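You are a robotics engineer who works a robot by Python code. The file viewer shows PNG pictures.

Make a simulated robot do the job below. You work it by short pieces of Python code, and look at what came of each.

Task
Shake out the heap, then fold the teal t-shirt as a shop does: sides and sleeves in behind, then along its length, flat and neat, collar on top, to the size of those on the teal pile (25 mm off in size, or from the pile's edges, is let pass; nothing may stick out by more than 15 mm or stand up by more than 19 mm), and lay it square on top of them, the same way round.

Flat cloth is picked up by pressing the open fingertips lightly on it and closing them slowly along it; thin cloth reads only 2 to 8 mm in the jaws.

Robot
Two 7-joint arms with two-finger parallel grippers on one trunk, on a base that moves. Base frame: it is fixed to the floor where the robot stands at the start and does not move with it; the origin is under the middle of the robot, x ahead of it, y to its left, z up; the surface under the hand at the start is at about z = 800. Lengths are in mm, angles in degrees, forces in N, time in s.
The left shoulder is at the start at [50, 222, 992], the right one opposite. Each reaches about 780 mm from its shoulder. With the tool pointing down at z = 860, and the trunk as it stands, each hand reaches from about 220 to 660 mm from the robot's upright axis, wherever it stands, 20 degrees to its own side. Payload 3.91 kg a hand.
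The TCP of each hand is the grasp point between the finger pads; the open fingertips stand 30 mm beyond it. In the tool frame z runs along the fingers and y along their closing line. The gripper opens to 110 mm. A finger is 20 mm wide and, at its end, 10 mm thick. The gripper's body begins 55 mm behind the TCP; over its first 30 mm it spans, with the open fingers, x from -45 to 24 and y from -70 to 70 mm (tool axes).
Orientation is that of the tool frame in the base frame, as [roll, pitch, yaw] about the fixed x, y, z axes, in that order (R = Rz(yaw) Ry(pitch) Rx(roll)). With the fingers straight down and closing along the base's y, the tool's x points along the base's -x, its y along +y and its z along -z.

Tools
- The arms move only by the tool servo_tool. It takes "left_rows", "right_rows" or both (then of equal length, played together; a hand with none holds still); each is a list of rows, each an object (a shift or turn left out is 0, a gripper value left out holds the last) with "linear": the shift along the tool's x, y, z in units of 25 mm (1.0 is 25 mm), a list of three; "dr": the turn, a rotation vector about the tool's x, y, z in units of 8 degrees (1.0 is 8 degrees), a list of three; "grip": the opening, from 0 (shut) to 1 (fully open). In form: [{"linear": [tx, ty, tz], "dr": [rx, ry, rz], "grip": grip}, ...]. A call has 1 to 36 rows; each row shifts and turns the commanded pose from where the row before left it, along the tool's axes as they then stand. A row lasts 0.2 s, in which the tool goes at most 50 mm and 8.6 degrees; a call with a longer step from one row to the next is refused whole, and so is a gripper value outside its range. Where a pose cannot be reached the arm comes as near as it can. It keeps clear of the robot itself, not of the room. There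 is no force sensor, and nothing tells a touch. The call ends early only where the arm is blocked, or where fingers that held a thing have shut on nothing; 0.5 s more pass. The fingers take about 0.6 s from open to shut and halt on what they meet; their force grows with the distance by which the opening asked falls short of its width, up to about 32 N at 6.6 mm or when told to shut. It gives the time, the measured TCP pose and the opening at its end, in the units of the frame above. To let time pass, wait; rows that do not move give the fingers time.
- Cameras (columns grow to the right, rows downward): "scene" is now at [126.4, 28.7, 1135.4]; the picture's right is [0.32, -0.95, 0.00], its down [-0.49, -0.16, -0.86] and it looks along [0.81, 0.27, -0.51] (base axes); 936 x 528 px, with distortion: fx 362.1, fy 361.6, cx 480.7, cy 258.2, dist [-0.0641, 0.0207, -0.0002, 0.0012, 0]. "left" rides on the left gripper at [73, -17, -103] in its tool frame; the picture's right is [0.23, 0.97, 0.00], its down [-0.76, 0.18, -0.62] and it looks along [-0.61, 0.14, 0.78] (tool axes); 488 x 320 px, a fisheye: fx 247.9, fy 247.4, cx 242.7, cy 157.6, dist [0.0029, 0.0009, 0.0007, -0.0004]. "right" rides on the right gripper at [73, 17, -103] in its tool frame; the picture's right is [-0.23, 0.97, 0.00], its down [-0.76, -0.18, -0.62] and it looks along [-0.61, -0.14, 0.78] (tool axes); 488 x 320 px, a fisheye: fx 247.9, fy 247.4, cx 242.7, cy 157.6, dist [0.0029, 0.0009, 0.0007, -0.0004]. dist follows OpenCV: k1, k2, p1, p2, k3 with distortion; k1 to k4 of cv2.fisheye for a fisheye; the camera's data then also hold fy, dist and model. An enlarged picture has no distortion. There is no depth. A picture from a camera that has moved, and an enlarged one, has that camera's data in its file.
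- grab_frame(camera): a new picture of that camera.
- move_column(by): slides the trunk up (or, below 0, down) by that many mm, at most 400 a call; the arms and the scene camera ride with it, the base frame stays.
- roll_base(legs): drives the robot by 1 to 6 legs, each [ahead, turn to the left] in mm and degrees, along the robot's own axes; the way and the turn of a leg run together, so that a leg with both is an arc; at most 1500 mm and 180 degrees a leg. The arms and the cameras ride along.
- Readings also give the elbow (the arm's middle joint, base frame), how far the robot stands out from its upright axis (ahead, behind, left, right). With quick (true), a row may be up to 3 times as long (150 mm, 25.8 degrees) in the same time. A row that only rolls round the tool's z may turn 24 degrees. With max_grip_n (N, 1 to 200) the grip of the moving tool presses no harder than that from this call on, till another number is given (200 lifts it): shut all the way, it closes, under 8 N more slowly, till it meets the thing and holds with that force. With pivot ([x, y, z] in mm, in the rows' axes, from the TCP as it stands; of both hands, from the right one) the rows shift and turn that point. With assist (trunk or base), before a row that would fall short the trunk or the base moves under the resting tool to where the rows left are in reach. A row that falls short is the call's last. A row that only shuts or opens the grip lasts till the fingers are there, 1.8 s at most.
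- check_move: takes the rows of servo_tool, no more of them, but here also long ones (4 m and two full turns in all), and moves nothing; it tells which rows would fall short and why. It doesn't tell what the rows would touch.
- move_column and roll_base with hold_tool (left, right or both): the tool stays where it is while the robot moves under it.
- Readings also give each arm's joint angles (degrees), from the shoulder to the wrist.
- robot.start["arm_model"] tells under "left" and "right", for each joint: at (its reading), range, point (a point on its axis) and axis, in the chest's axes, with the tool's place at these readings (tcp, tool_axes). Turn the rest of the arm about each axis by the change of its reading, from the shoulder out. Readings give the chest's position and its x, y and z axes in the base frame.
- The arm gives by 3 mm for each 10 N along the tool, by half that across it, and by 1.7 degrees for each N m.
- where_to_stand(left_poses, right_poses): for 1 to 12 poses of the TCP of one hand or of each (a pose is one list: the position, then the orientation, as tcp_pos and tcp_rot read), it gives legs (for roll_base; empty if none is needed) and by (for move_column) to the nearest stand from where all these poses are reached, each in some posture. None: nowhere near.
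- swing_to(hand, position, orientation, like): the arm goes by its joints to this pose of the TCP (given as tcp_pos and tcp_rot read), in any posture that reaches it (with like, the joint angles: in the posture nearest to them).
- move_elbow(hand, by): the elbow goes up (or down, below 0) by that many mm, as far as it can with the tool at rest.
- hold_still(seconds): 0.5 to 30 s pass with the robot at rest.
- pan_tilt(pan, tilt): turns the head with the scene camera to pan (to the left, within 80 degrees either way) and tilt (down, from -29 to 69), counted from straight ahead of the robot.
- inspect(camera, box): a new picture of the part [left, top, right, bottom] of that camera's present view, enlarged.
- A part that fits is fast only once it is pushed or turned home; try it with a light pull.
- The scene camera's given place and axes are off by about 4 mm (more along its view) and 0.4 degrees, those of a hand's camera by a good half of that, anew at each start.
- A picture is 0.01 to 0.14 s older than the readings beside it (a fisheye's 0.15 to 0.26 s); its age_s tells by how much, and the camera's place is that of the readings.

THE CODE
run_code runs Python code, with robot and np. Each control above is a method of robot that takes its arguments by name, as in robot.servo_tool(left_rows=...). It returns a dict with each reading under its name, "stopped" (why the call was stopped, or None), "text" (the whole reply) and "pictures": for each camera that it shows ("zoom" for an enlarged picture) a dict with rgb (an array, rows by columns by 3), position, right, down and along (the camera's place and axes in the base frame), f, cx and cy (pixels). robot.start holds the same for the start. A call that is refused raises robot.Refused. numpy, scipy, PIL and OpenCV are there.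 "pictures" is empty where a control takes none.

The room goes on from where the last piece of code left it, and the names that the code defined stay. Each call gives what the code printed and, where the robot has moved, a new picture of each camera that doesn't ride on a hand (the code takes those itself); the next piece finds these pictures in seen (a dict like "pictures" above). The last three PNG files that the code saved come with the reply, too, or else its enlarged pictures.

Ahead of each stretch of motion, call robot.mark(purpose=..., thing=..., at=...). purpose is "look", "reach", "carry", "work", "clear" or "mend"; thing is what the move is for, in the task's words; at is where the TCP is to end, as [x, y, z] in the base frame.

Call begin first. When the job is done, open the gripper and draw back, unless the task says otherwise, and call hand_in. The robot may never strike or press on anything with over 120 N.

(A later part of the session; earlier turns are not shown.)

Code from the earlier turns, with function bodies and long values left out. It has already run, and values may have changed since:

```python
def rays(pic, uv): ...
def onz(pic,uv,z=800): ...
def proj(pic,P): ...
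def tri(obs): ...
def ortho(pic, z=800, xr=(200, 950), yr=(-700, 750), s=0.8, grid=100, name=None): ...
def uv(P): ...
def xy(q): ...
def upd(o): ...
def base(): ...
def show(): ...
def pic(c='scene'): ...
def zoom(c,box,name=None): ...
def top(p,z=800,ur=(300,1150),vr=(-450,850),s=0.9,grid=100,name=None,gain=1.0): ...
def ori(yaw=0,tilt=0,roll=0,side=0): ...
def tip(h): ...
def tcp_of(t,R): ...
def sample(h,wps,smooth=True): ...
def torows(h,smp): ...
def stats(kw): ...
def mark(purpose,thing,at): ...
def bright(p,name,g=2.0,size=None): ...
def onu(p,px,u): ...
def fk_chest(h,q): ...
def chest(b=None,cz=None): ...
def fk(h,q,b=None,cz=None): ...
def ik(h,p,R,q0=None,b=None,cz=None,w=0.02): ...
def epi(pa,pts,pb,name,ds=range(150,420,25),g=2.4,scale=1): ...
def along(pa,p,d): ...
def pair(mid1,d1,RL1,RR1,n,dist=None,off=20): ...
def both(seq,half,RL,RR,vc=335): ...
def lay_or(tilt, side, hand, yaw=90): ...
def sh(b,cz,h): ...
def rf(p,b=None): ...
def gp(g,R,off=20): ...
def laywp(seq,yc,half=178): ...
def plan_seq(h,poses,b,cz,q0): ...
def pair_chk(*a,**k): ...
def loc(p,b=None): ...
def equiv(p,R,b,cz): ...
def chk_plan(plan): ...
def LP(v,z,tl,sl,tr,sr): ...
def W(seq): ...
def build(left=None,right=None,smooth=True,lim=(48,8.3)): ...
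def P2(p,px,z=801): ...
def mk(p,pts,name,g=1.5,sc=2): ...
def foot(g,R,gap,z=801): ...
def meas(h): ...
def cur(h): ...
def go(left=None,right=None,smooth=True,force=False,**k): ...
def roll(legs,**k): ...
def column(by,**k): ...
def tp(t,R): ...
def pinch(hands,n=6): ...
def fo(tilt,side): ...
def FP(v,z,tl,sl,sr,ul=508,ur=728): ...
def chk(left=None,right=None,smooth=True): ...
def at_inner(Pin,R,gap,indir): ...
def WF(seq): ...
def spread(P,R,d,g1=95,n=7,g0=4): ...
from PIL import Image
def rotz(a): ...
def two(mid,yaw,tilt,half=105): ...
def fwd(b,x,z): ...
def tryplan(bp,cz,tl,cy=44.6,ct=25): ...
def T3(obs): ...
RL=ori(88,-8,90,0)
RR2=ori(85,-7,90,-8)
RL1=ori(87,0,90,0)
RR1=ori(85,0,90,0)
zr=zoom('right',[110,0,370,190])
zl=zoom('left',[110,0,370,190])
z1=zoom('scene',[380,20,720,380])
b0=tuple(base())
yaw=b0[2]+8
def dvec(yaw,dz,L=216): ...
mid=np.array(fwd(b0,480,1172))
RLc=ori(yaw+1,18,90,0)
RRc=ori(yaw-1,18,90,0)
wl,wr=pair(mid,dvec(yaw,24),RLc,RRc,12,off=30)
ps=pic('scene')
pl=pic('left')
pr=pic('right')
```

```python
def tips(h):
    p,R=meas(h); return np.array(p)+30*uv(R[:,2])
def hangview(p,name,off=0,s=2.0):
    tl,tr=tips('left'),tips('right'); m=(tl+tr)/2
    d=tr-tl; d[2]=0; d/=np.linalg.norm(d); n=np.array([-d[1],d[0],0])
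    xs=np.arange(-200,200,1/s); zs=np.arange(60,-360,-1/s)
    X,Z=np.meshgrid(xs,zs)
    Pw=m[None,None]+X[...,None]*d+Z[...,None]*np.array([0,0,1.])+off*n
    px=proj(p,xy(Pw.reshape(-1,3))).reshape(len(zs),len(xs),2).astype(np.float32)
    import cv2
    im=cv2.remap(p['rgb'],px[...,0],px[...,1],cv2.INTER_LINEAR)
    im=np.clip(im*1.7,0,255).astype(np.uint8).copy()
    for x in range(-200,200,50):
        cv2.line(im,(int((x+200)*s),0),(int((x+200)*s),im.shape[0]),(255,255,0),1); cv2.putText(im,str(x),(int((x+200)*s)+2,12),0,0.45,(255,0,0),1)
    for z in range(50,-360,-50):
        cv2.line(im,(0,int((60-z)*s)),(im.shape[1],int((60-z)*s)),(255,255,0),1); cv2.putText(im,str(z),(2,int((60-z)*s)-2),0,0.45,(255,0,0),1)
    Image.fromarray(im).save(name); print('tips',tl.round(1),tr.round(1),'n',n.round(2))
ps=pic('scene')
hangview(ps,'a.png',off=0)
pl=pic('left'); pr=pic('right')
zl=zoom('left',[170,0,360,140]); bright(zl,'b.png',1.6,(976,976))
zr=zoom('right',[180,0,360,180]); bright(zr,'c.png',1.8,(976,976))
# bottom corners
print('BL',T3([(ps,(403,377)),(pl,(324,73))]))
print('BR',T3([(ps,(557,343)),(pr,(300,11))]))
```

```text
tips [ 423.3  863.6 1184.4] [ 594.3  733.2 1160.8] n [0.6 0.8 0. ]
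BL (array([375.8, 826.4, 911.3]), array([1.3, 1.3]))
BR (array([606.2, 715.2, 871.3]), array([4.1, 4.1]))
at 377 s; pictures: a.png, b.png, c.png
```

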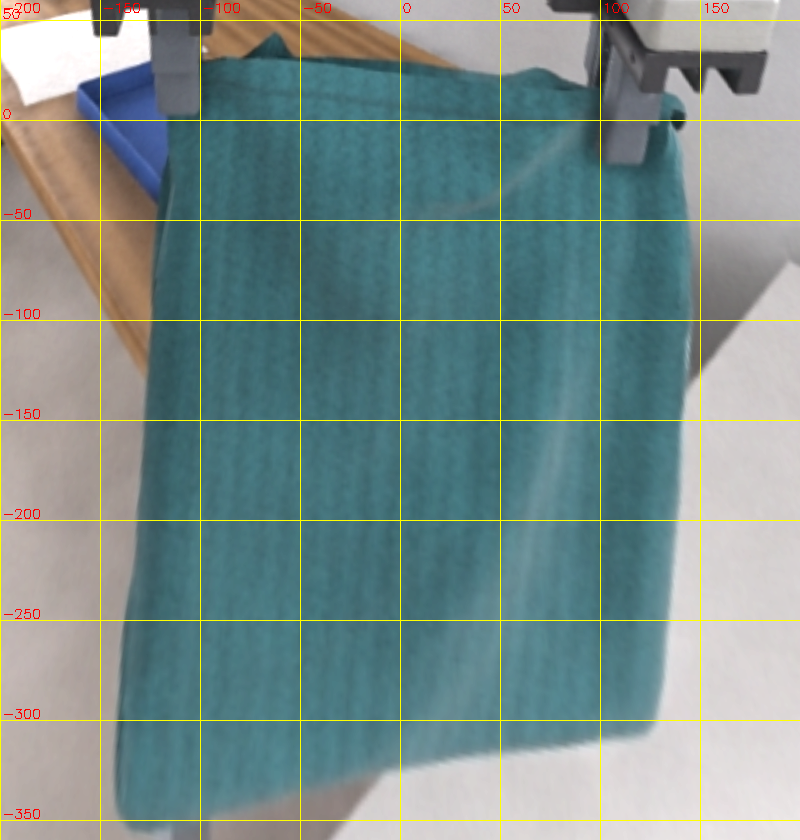

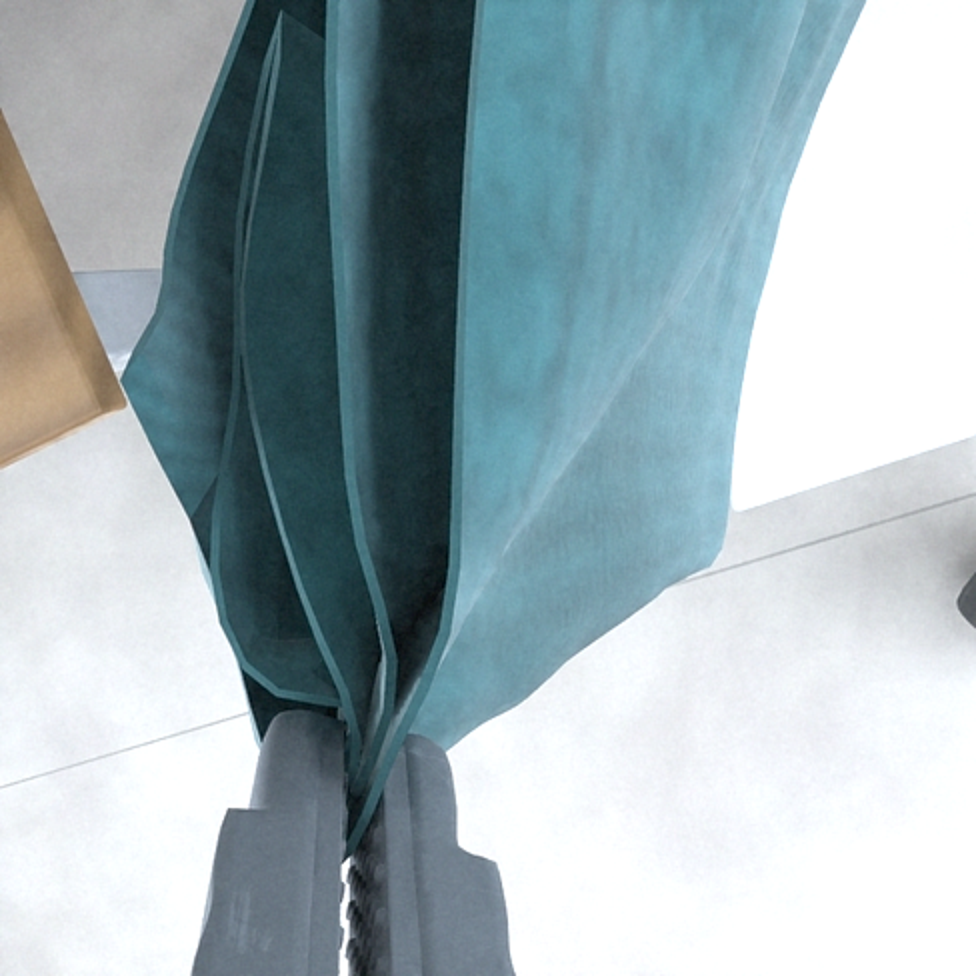

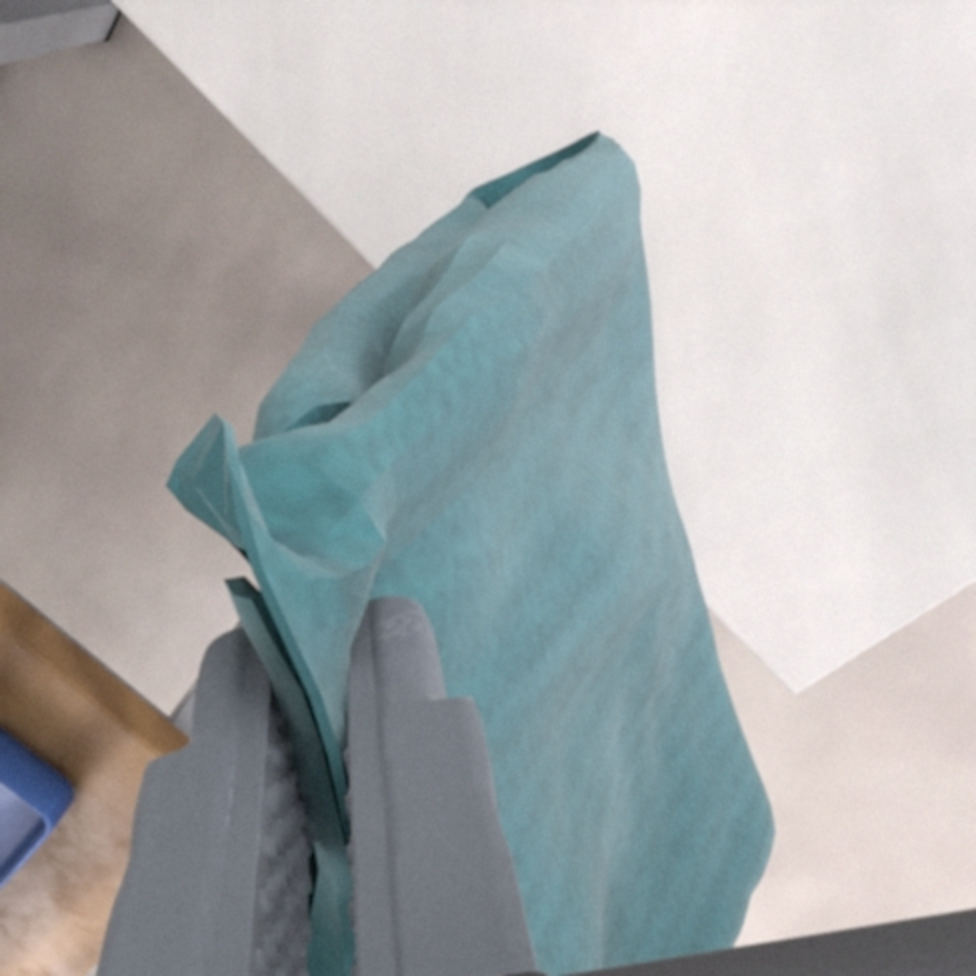

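```python
mark('carry','teal t-shirt: to the teal pile',[630,-238,1225])
wl,wr=pair(mid+[0,0,28],dvec(yaw,20),RLc,RRc,3,off=30)
go(left=wl,right=wr,smooth=False)
roll([[-150,45.4],[-458,0],[-100,-94],[105,0]])
ps=pic('scene'); bright(ps,'a.png',1.6)
pl=pic('left'); pr=pic('right')
bright(pl,'b.png',1.6,(976,640)); bright(pr,'c.png',1.8,(976,640))
```

```text
left meas-cmd [-0.3 -0.6  0.3]
right meas-cmd [-0.3  0.1  0.6]
left uvz [ 417.3  855.6 1238.8] rot [-162.1, 0.1, -50.4] gap 3.7 q [115.9, 29.8, -87.5, 98.3, -82.9, 98.0, -12.6] elb [ 124.5  918.4 1354. ]
right uvz [ 587.9  725.8 1219.1] rot [-161.9, 0.3, -52.4] gap 7.7 q [116.7, 32.5, -94.2, 95.6, -81.5, 87.6, 146.3] elb [ 624.8  404.2 1352. ]
base [166.8 461.2  44.6] chest z 1236.2 t 377.7 out [520.0, 290.0, 410.0, 430.0] head [-0.1, 40.1]
left uvz [ 607.7 -131.9 1239.1] rot [-161.9, -0.1, -99.6] gap 3.7 q [115.9, 30.0, -87.5, 98.4, -83.2, 97.9, -12.7] elb [ 463.1  130.9 1354. ]
right uvz [ 620.3 -345.9 1219. ] rot [-161.9, -0.2, -102.1] gap 7.5 q [116.8, 32.1, -94.4, 95.4, -81.7, 88.0, 146.9] elb [ 402.  -583.1 1353. ]
base [ 145.3 -200.1   -4.5] chest z 1236.2 t 387.9 out [520.0, 290.0, 410.0, 430.0] head [-0.1, 40.1]
at 389 s; pictures: scene, a.png, b.png, c.png
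```

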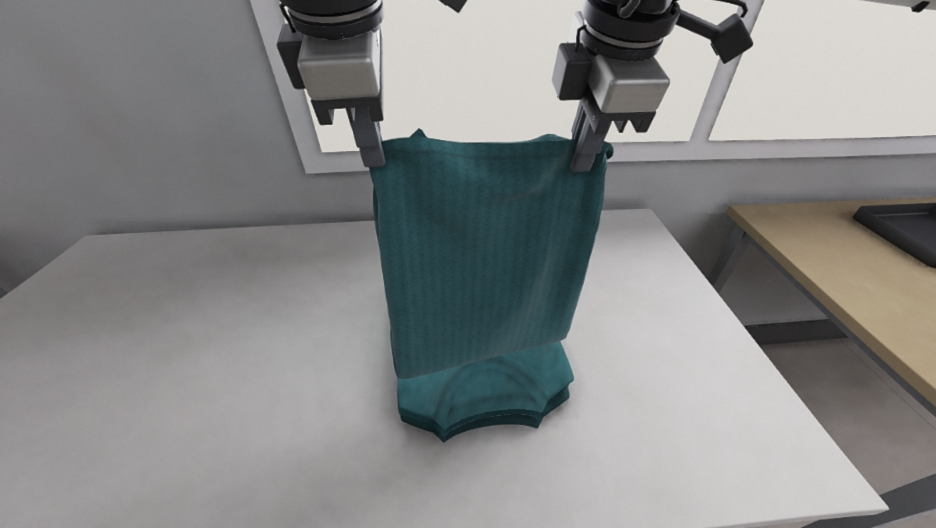

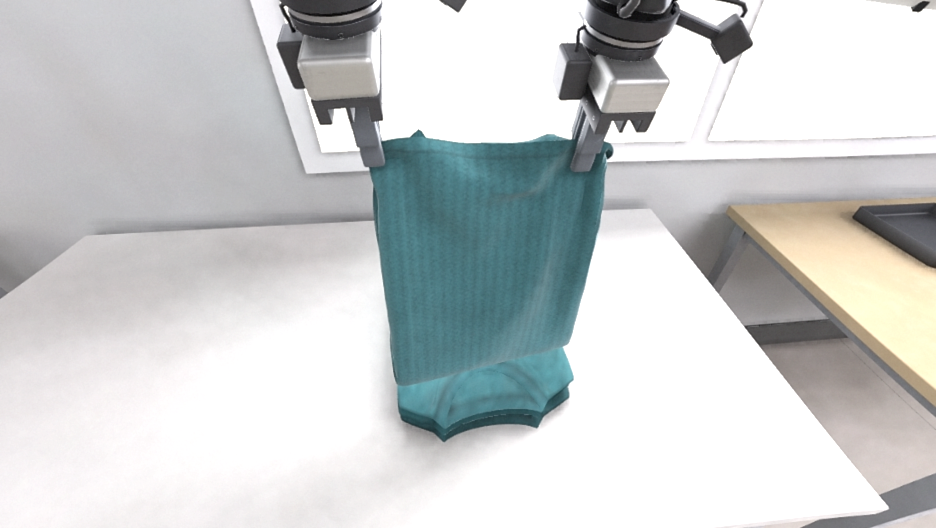

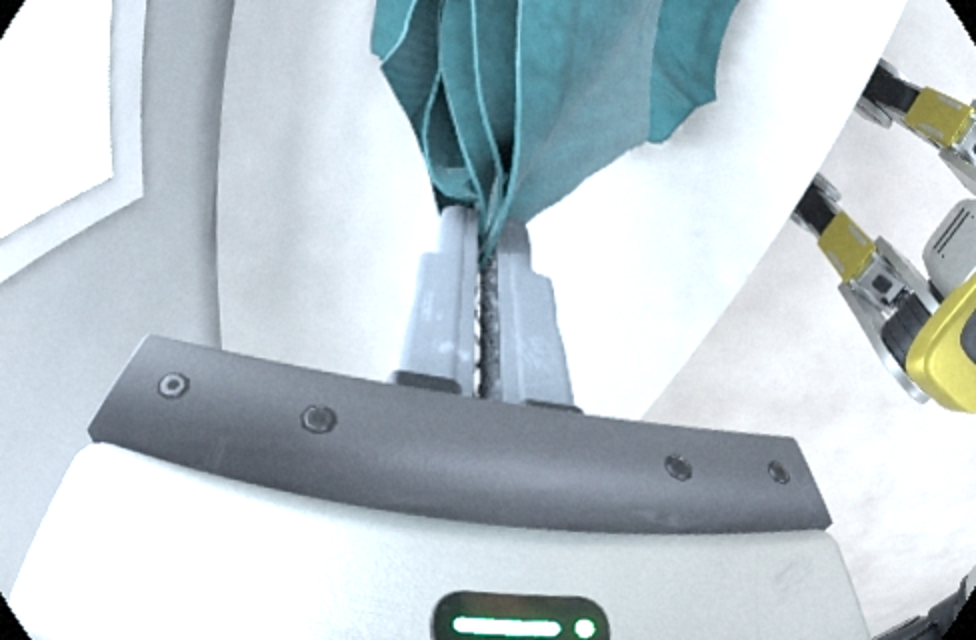

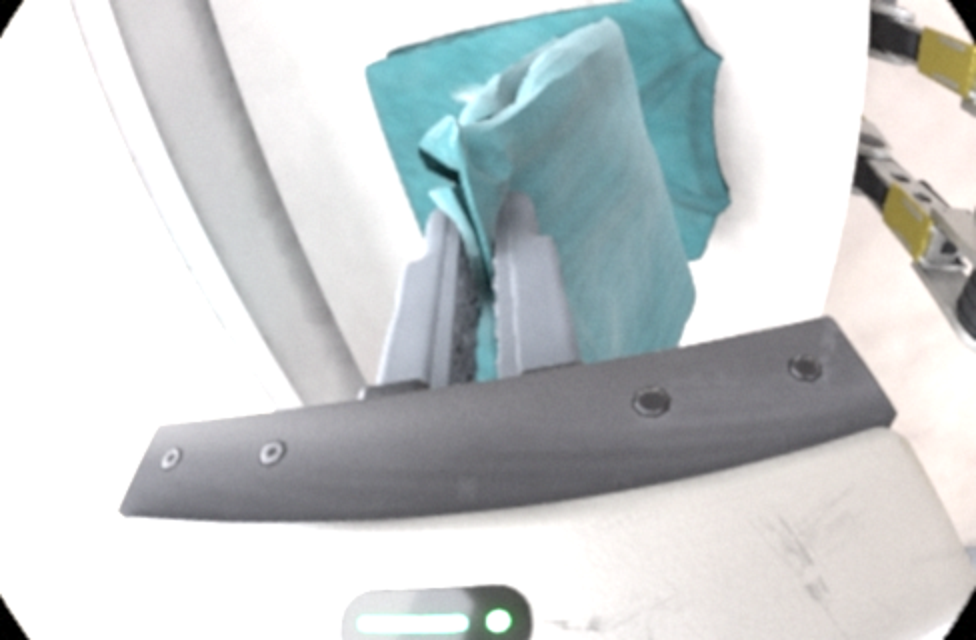

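```python
import time; time.sleep(3)
ps=pic('scene'); pl=pic('left'); pr=pic('right')
zs=zoom('scene',[370,310,610,450]); bright(zs,'a.png',1.7)
bright(pl,'b.png',1.2,(976,640)); bright(pr,'c.png',1.4,(976,640))
print(tips('left'),tips('right'))
```

```text
[ 617.  -131.2 1210.6] [ 629.6 -345.7 1190.5]
at 390 s; pictures: a.png, b.png, c.png
```

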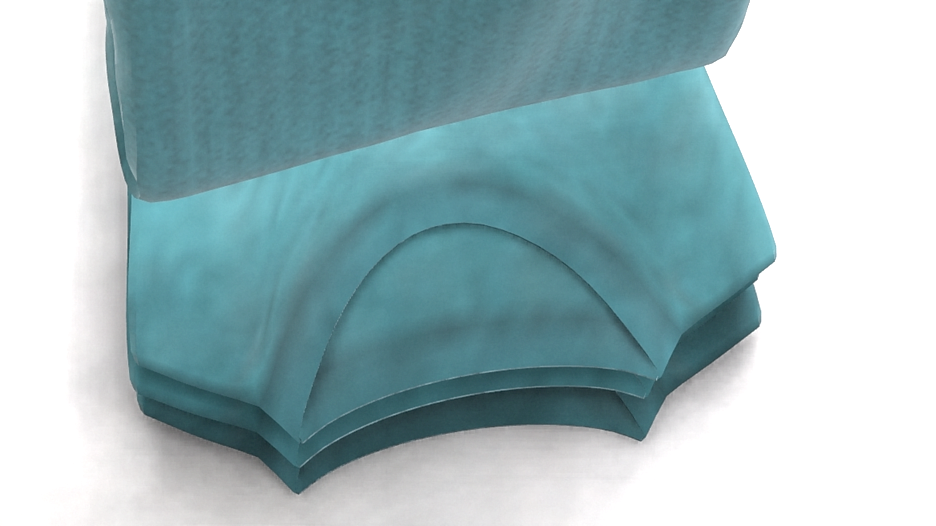

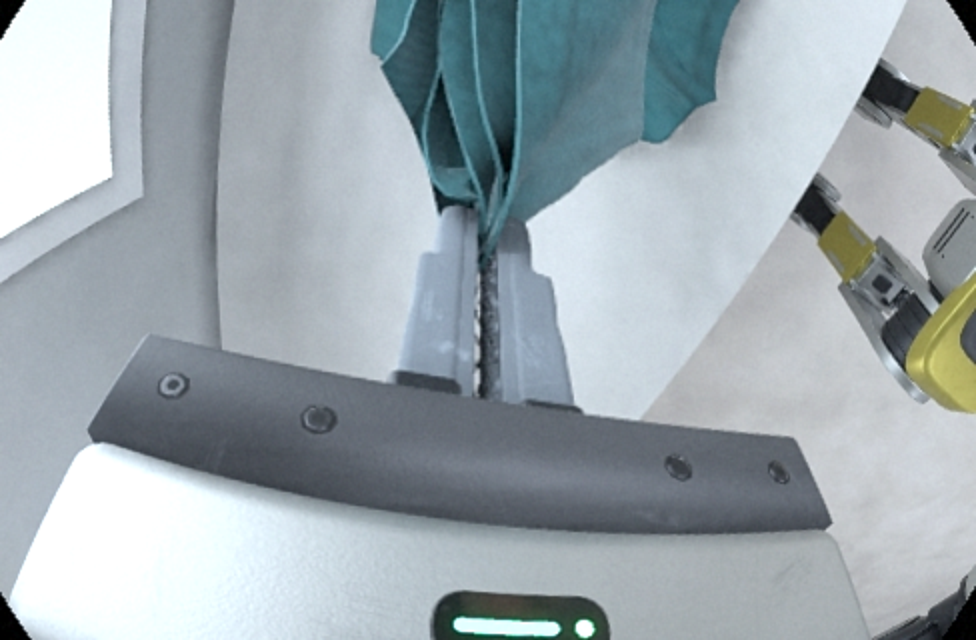

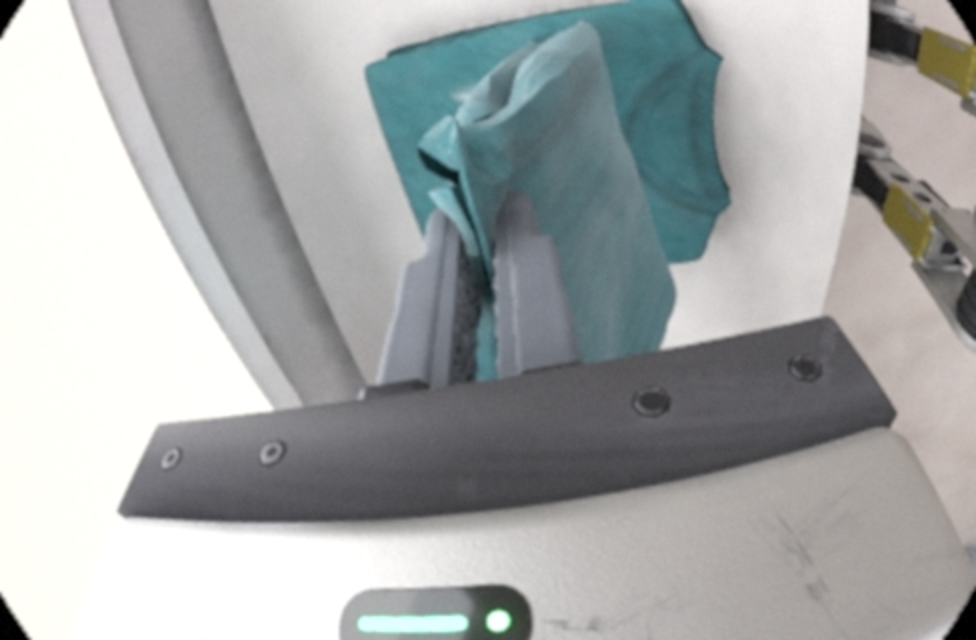

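```python
print('neckL',T3([(zs,(300,445)),(pr,(365,102)),(pl,(358,50))]))
print('neckR',T3([(zs,(657,378)),(pr,(361,29))]))
print('shL',T3([(zs,(133,362)),(pr,(350,130)),(pl,(331,70))]))
for nm,px,z in [('shL',(133,362),848),('shR',(775,258),848),('neckL',(300,445),838),('neckR',(657,378),838),('botL',(143,414),803),('botR',(760,322),803)]:
    print(nm,P2(zs,px,z))
print('farR',P2(pr,(183,33),848),'farR low',P2(pr,(194,26),810), 'edge',P2(pr,(211,115),848))
print('BL',T3([(zs,(143,200)),(pl,(320,70)),(pr,(338,147))]))
print('BR',T3([(zs,(722,58)),(pr,(294,12))]))
hangview(ps,'a.png',off=-10)
z4=zoom('right',[170,0,380,190]); bright(z4,'b.png',1.4,(976,976))
```

```text
neckL (array([ 510.4, -174.2,  838.9]), array([1.3, 1.7, 2. ]))
neckR (array([ 523.4, -324.5,  840.8]), array([5.1, 5.1]))
shL (array([ 541.7, -111.5,  853.2]), array([3.5, 2.6, 1.2]))
shL [[ 546.5 -107.3  848. ]]
shR [[ 571.8 -381.1  848. ]]
neckL [[ 512.2 -174.5  838. ]]
neckR [[ 527.8 -320.9  838. ]]
botL [[ 546.6 -105.   803. ]]
botR [[ 566.9 -380.4  803. ]]
farR [[ 875.1 -357.6  848. ]] farR low [[ 866.4 -362.9  810. ]] edge [[ 866.2 -147.3  848. ]]
BL (array([ 567.4, -120.5,  926.9]), array([1.5, 2. , 2.2]))
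BR (array([ 634.1, -368.8,  905.1]), array([4.1, 4.1]))
tips [ 617.  -131.2 1210.6] [ 629.6 -345.7 1190.5] n [1.  0.1 0. ]
at 390 s; pictures: a.png, b.png
```

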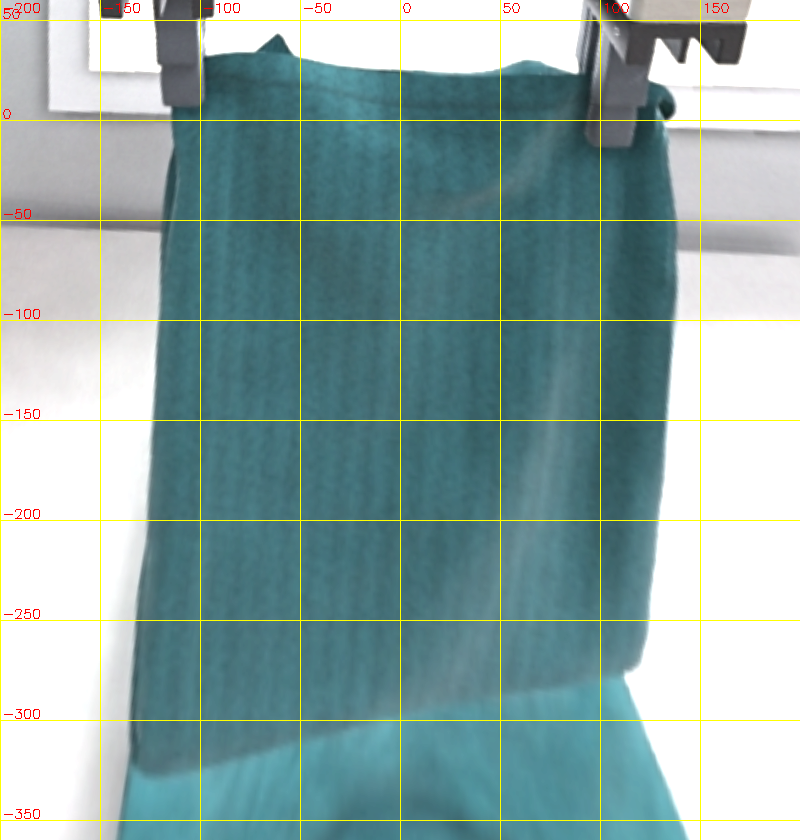

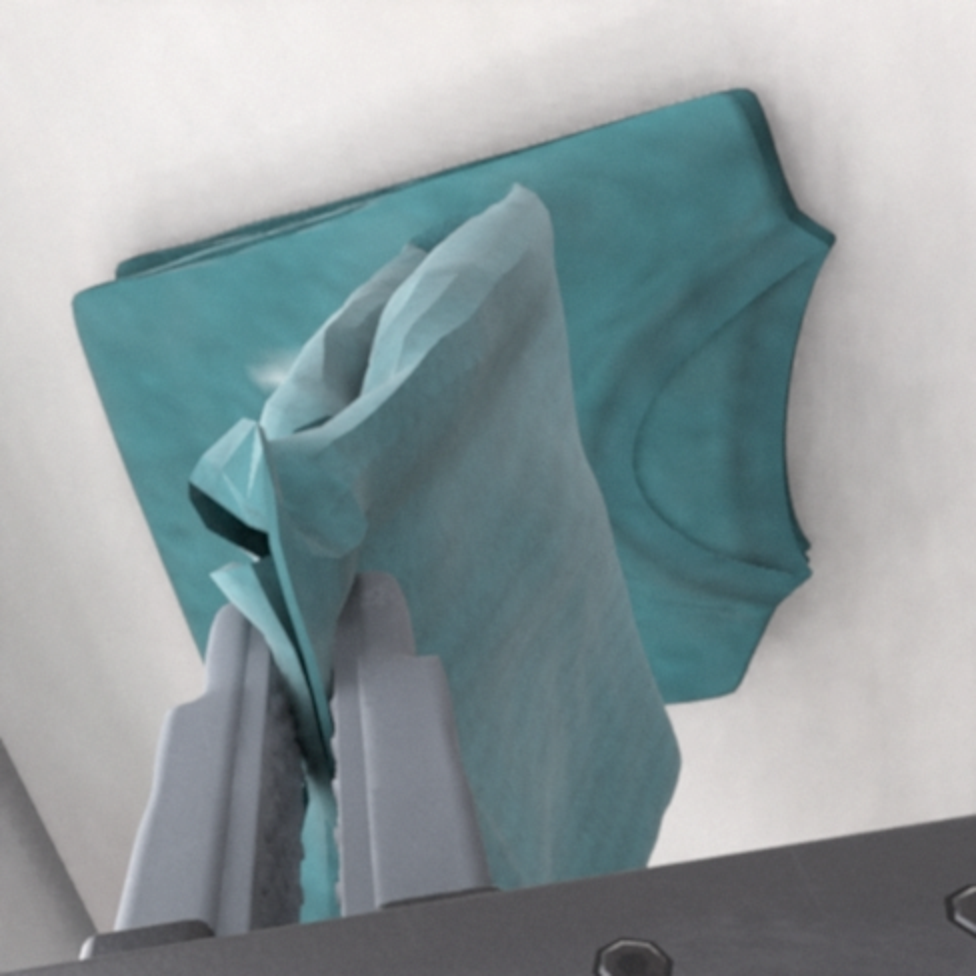

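```python
RLa=ori(-2,40,90,0); RRa=ori(-4,40,90,0)
mark('carry','teal t-shirt: fold end to the far edge of the teal pile',[875,-213,1165])
wl,wr=pair(np.array([873,-214,1168.]),dvec(-5,6),RLa,RRa,12,off=30)
go(left=wl,right=wr,smooth=False)
time.sleep(3.5)
ps=pic('scene'); pl=pic('left'); pr=pic('right')
zs=zoom('scene',[340,110,640,330]); bright(zs,'a.png',1.6)
bright(pl,'b.png',1.2,(976,640)); bright(pr,'c.png',1.4,(976,640))
print(tips('left'),tips('right'))
```

```text
left meas-cmd [ 0.7 -0.5 -0.2]
right meas-cmd [ 0.8  0.1 -0.6]
left uvz [ 863.9 -106.3 1193.8] rot [-140.0, 0.0, -106.0] gap 3.7 q [101.9, 15.2, -92.4, 47.7, -105.9, 65.8, -51.1] elb [ 503.5   55.5 1296. ]
right uvz [ 845.2 -320.1 1187.4] rot [-140.1, -0.2, -108.2] gap 7.5 q [103.0, 3.2, -98.0, 39.4, -101.0, 63.7, 130.3] elb [ 469.3 -443.7 1301. ]
base [ 145.6 -200.1   -4.5] chest z 1236.2 t 393.4 out [740.0, 290.0, 340.0, 290.0] head [-0.1, 40.1]
[ 883.1 -106.9 1170.8] [ 864.3 -321.6 1164.4]
at 395 s; pictures: scene, a.png, b.png, c.png
```

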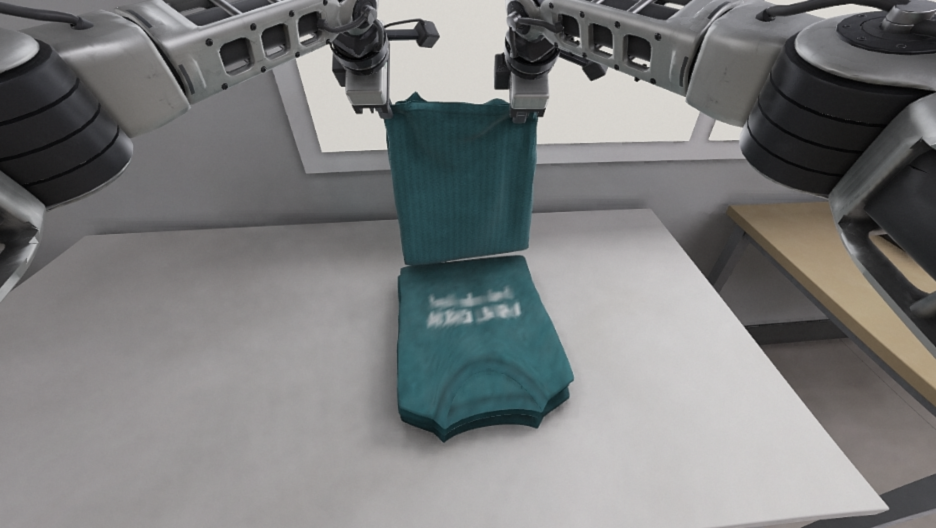

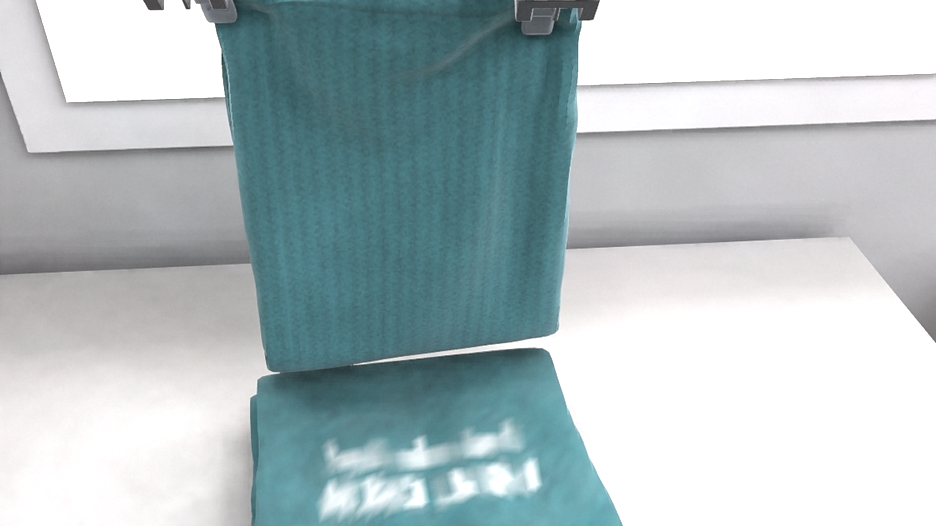

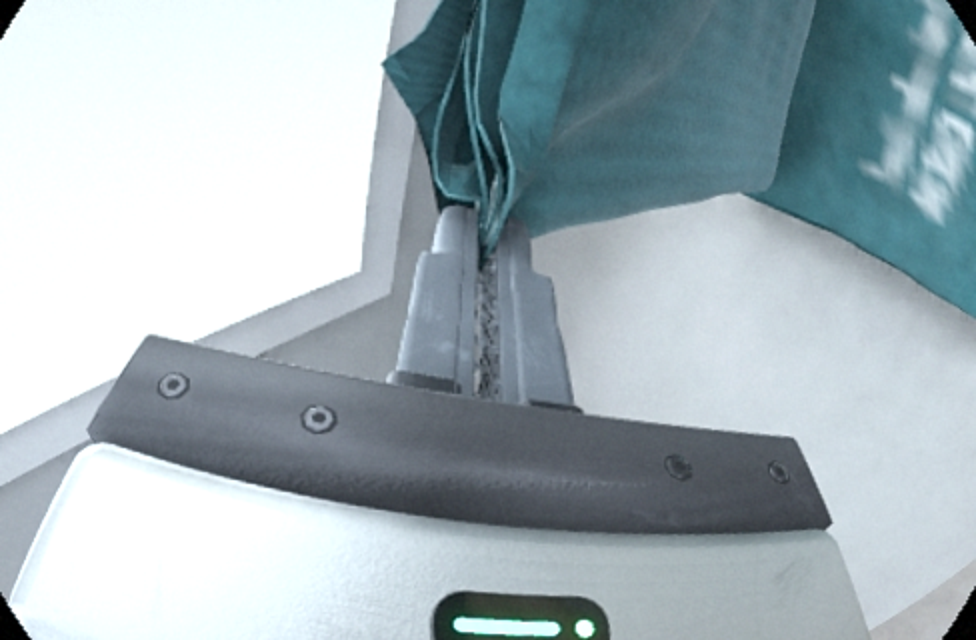

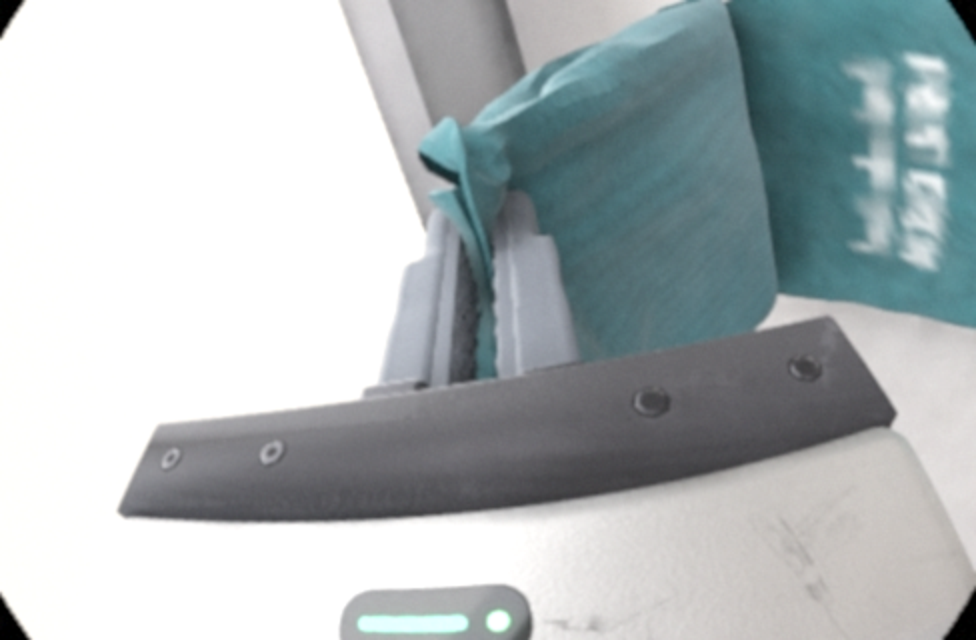

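```python
print('BL',T3([(zs,(272,371)),(pl,(382,95)),(pr,(387,150))]))
print('BL2',T3([(zs,(272,371)),(pl,(382,95))]))
print('BR',T3([(zs,(555,333)),(pr,(361,1))]))
print('farL',P2(zs,(258,379),850),'farR',P2(zs,(548,349),850),'lowL',P2(zs,(252,397),830))
for z in [870,880,890]: print(z,P2(zs,(267,369),z),P2(zs,(400,360),z),P2(zs,(558,332),z), P2(pr,(361,1),z),P2(pr,(379,75),z),P2(pl,(382,95),z))
```

```text
BL (array([ 833.8, -100.9,  881.2]), array([1.7, 2.6, 1.7]))
BL2 (array([ 833.9, -100.5,  882.5]), array([2., 2.]))
BR (array([ 864.7, -357.7,  882.4]), array([2.8, 2.8]))
farL [[861.2 -83.5 850. ]] farR [[ 882.6 -354.3  850. ]] lowL [[859.2 -75.4 830. ]]
870 [[851.1 -95.1 870. ]] [[ 854.1 -213.3  870. ]] [[ 882.8 -362.2  870. ]] [[ 867.  -359.4  870. ]] [[ 851.2 -240.2  870. ]] [[834.7 -96.  870. ]]
880 [[839.4 -97.4 880. ]] [[ 842.3 -213.2  880. ]] [[ 870.4 -359.1  880. ]] [[ 864.2 -360.1  880. ]] [[ 848.9 -244.   880. ]] [[834. -98. 880.]]
890 [[827.7 -99.7 890. ]] [[ 830.6 -213.1  890. ]] [[ 858.1 -356.   890. ]] [[ 861.5 -360.9  890. ]] [[ 846.6 -247.8  890. ]] [[ 833.4 -100.   890. ]]
at 395 s; pictures: none, as the robot has not moved
```

```python
def LR(pl_,pr_,yaw,tilt,n):
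    A=ori(yaw+1,tilt,90,0); Bq=ori(yaw-1,tilt,90,0)
    return (n,tp(pl_,A),A,None),(n,tp(pr_,Bq),Bq,None)
path=[LR([908,-98,1160],[881,-312,1154],-4,44,4),LR([909,-98,1137],[882,-312,1131],-4,44,4)]
arc=[LR([763,-109,1118],[784,-324,1108],3,45,6),LR([684,-115,1061],[709,-330,1053],4,45,4),LR([629,-119,986],[655,-334,981],4.5,40,4),LR([599,-121,923],[627,-336,920],4.5,33,3),LR([578,-123,866],[602,-338,866],4.5,27,3)]
chk([p[0] for p in path+arc],[p[1] for p in path+arc],False)
mark('carry','teal t-shirt: fold end onto the far edge of the teal pile',[895,-205,1134])
go(left=[p[0] for p in path],right=[p[1] for p in path])
ps=pic('scene'); pl=pic('left'); pr=pic('right')
zs=zoom('scene',[360,180,600,320]); bright(zs,'a.png',1.6)
bright(pl,'b.png',1.2,(976,640)); bright(pr,'c.png',1.4,(976,640))
print(tips('left'),tips('right'))
```

```text
every row is in reach
left meas-cmd [-0.1  0.7 -0.5]
right meas-cmd [-0.2 -0.  -0.1]
left uvz [ 888.1  -96.2 1158.1] rot [-135.8, 0.0, -107.0] gap 3.7 q [97.5, 15.4, -93.7, 45.2, -109.3, 56.9, -51.8] elb [ 507.4   56.4 1273. ]
right uvz [ 861.  -310.2 1152.5] rot [-135.9, 0.3, -108.6] gap 7.5 q [99.1, 1.4, -100.5, 38.2, -105.6, 56.5, 135.2] elb [ 474.1 -434.2 1280. ]
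base [ 145.7 -200.    -4.5] chest z 1236.2 t 397.0 out [760.0, 290.0, 340.0, 290.0] head [-0.1, 40.1]
[ 908.9  -97.3 1136.6] [ 881.8 -311.8 1131. ]
at 398 s; pictures: scene, a.png, b.png, c.png
```

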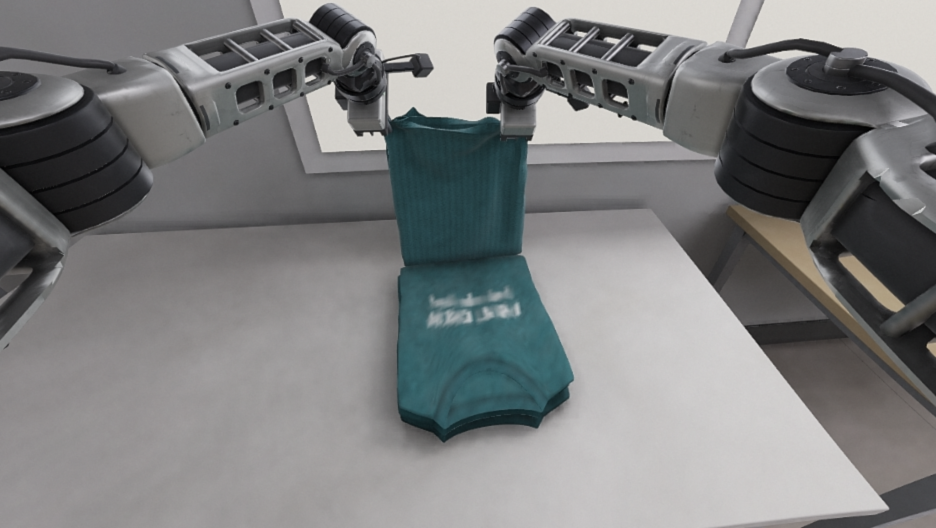

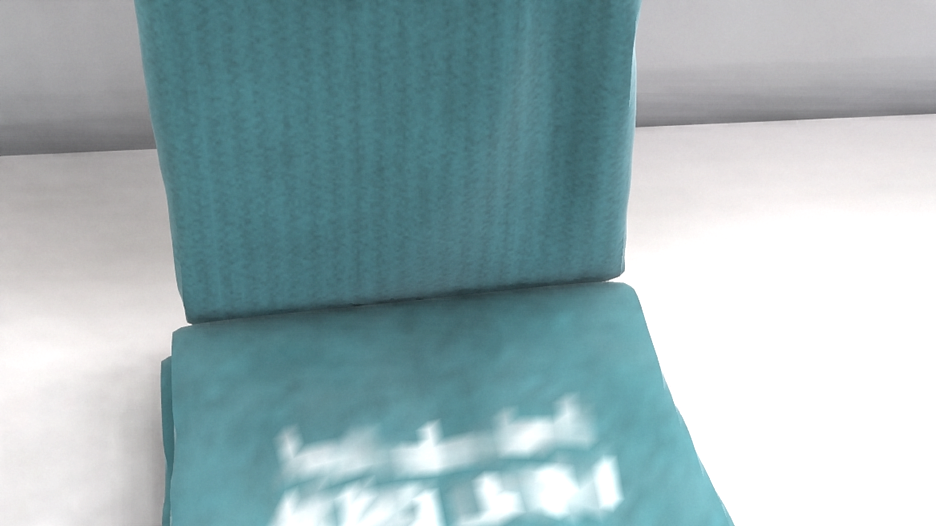

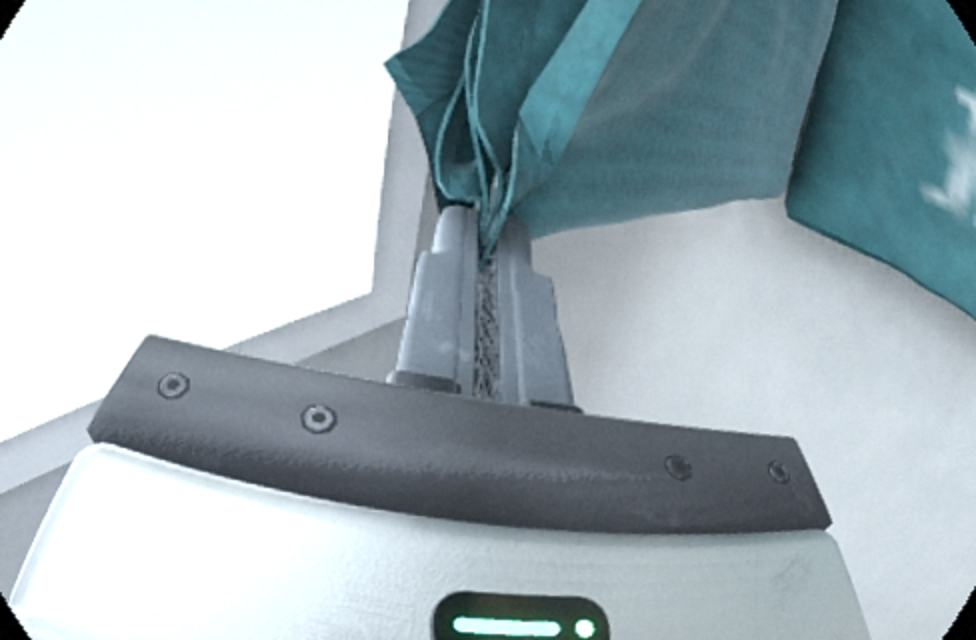

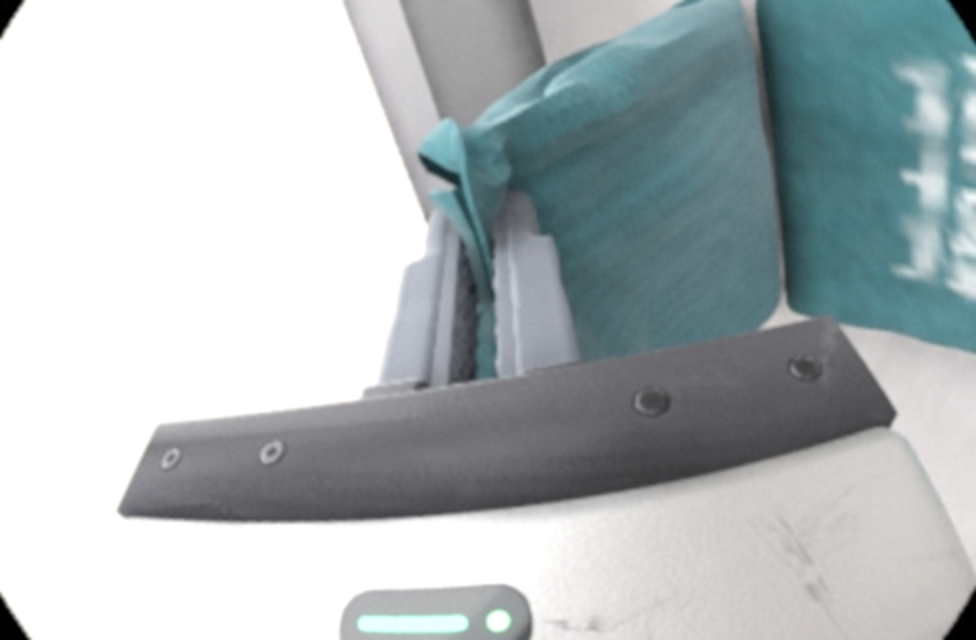

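```python
arc1=[LR([897,-99,1127],[876,-313,1121],-3,44,2),LR([830,-104,1128],[832,-319,1120],1,45,3),LR([764,-109,1112],[785,-324,1103],4,45,3),LR([686,-115,1056],[710,-330,1049],4.5,45,5)]
mark('carry','teal t-shirt: lay it on the teal pile',[590,-230,866])
go(left=[p[0] for p in arc1],right=[p[1] for p in arc1])
ps=pic('scene'); pl=pic('left'); pr=pic('right')
zs=zoom('scene',[330,170,650,400]); bright(zs,'a.png',1.6)
bright(pl,'b.png',1.2,(976,640)); bright(pr,'c.png',1.4,(976,640))
print(tips('left'),tips('right'))
```

```text
left meas-cmd [ 0.1 -0.1  1.1]
right meas-cmd [0.4 0.4 0.4]
left uvz [ 665.  -117.1 1078.3] rot [-135.1, -0.2, -98.5] gap 3.7 q [98.3, 34.0, -104.2, 114.2, -133.1, 81.2, 7.7] elb [ 480.3  148.6 1269. ]
right uvz [ 689.2 -330.9 1070.6] rot [-135.1, -0.2, -100.5] gap 7.3 q [94.6, 33.5, -101.6, 105.3, -133.0, 64.6, 167.5] elb [ 424.8 -591.8 1253. ]
base [ 145.7 -200.    -4.5] chest z 1236.8 t 401.0 out [580.0, 290.0, 440.0, 430.0] head [-0.1, 40.1]
[ 686.1 -115.1 1057. ] [ 710.4 -329.7 1049.3]
at 402 s; pictures: scene, a.png, b.png, c.png
```

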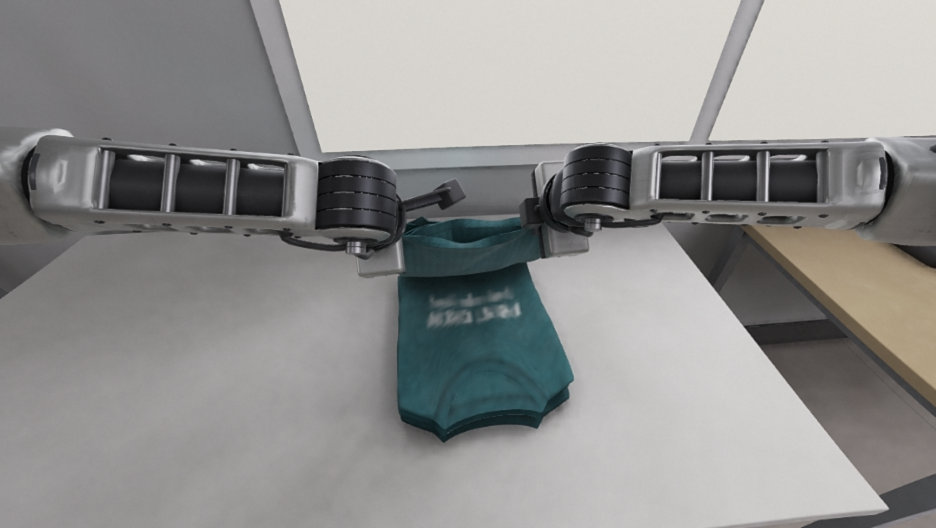

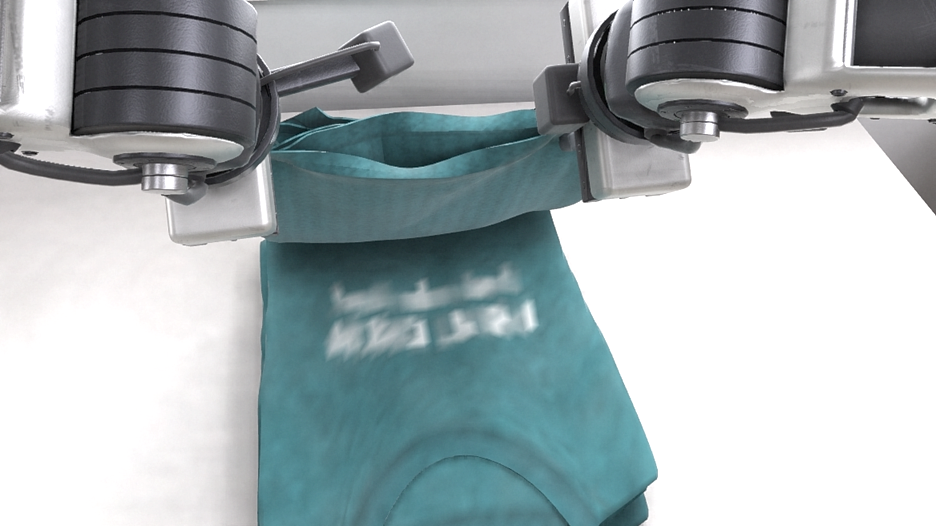

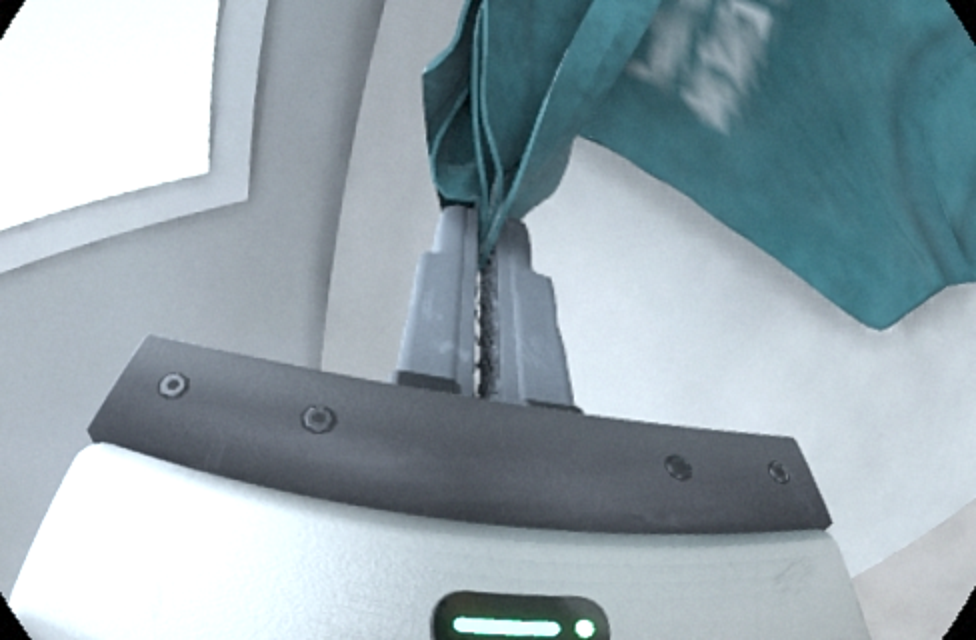

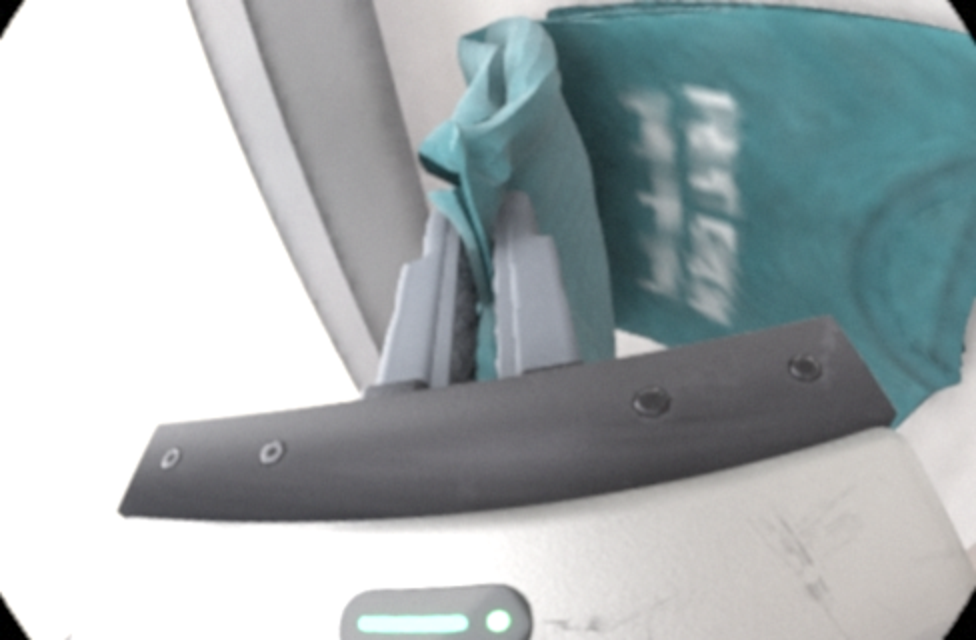

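```python
arc2=[LR([630,-119,984],[655,-334,979],4.5,39,4),LR([599,-121,920],[625,-336,917],4.5,31,3),LR([589,-122,893],[614,-337,892],4.5,28,2)]
go(left=[p[0] for p in arc2],right=[p[1] for p in arc2])
ps=pic('scene'); pl=pic('left'); pr=pic('right')
zs=zoom('scene',[330,220,650,450]); bright(zs,'a.png',1.6)
bright(pl,'b.png',1.2,(976,640)); bright(pr,'c.png',1.4,(976,640))
print(tips('left'),tips('right'))
```

```text
left meas-cmd [-1.   0.7  0.5]
right meas-cmd [-0.8  0.8  0.1]
left uvz [ 574.  -122.7  920. ] rot [-151.9, 0.2, -98.6] gap 3.7 q [82.1, 31.3, -112.1, 116.0, -137.0, 76.8, 17.5] elb [ 484.2  137.2 1192. ]
right uvz [ 599.1 -337.1  918.6] rot [-151.9, -0.1, -100.6] gap 7.5 q [72.1, 36.1, -98.2, 109.1, -138.3, 68.9, 166.7] elb [ 404.7 -602.  1156. ]
base [ 145.7 -200.1   -4.5] chest z 1236.0 t 403.9 out [490.0, 290.0, 430.0, 440.0] head [-0.1, 40.1]
[ 588.1 -121.3  893.5] [ 613.2 -336.3  892.1]
at 404 s; pictures: scene, a.png, b.png, c.png
```

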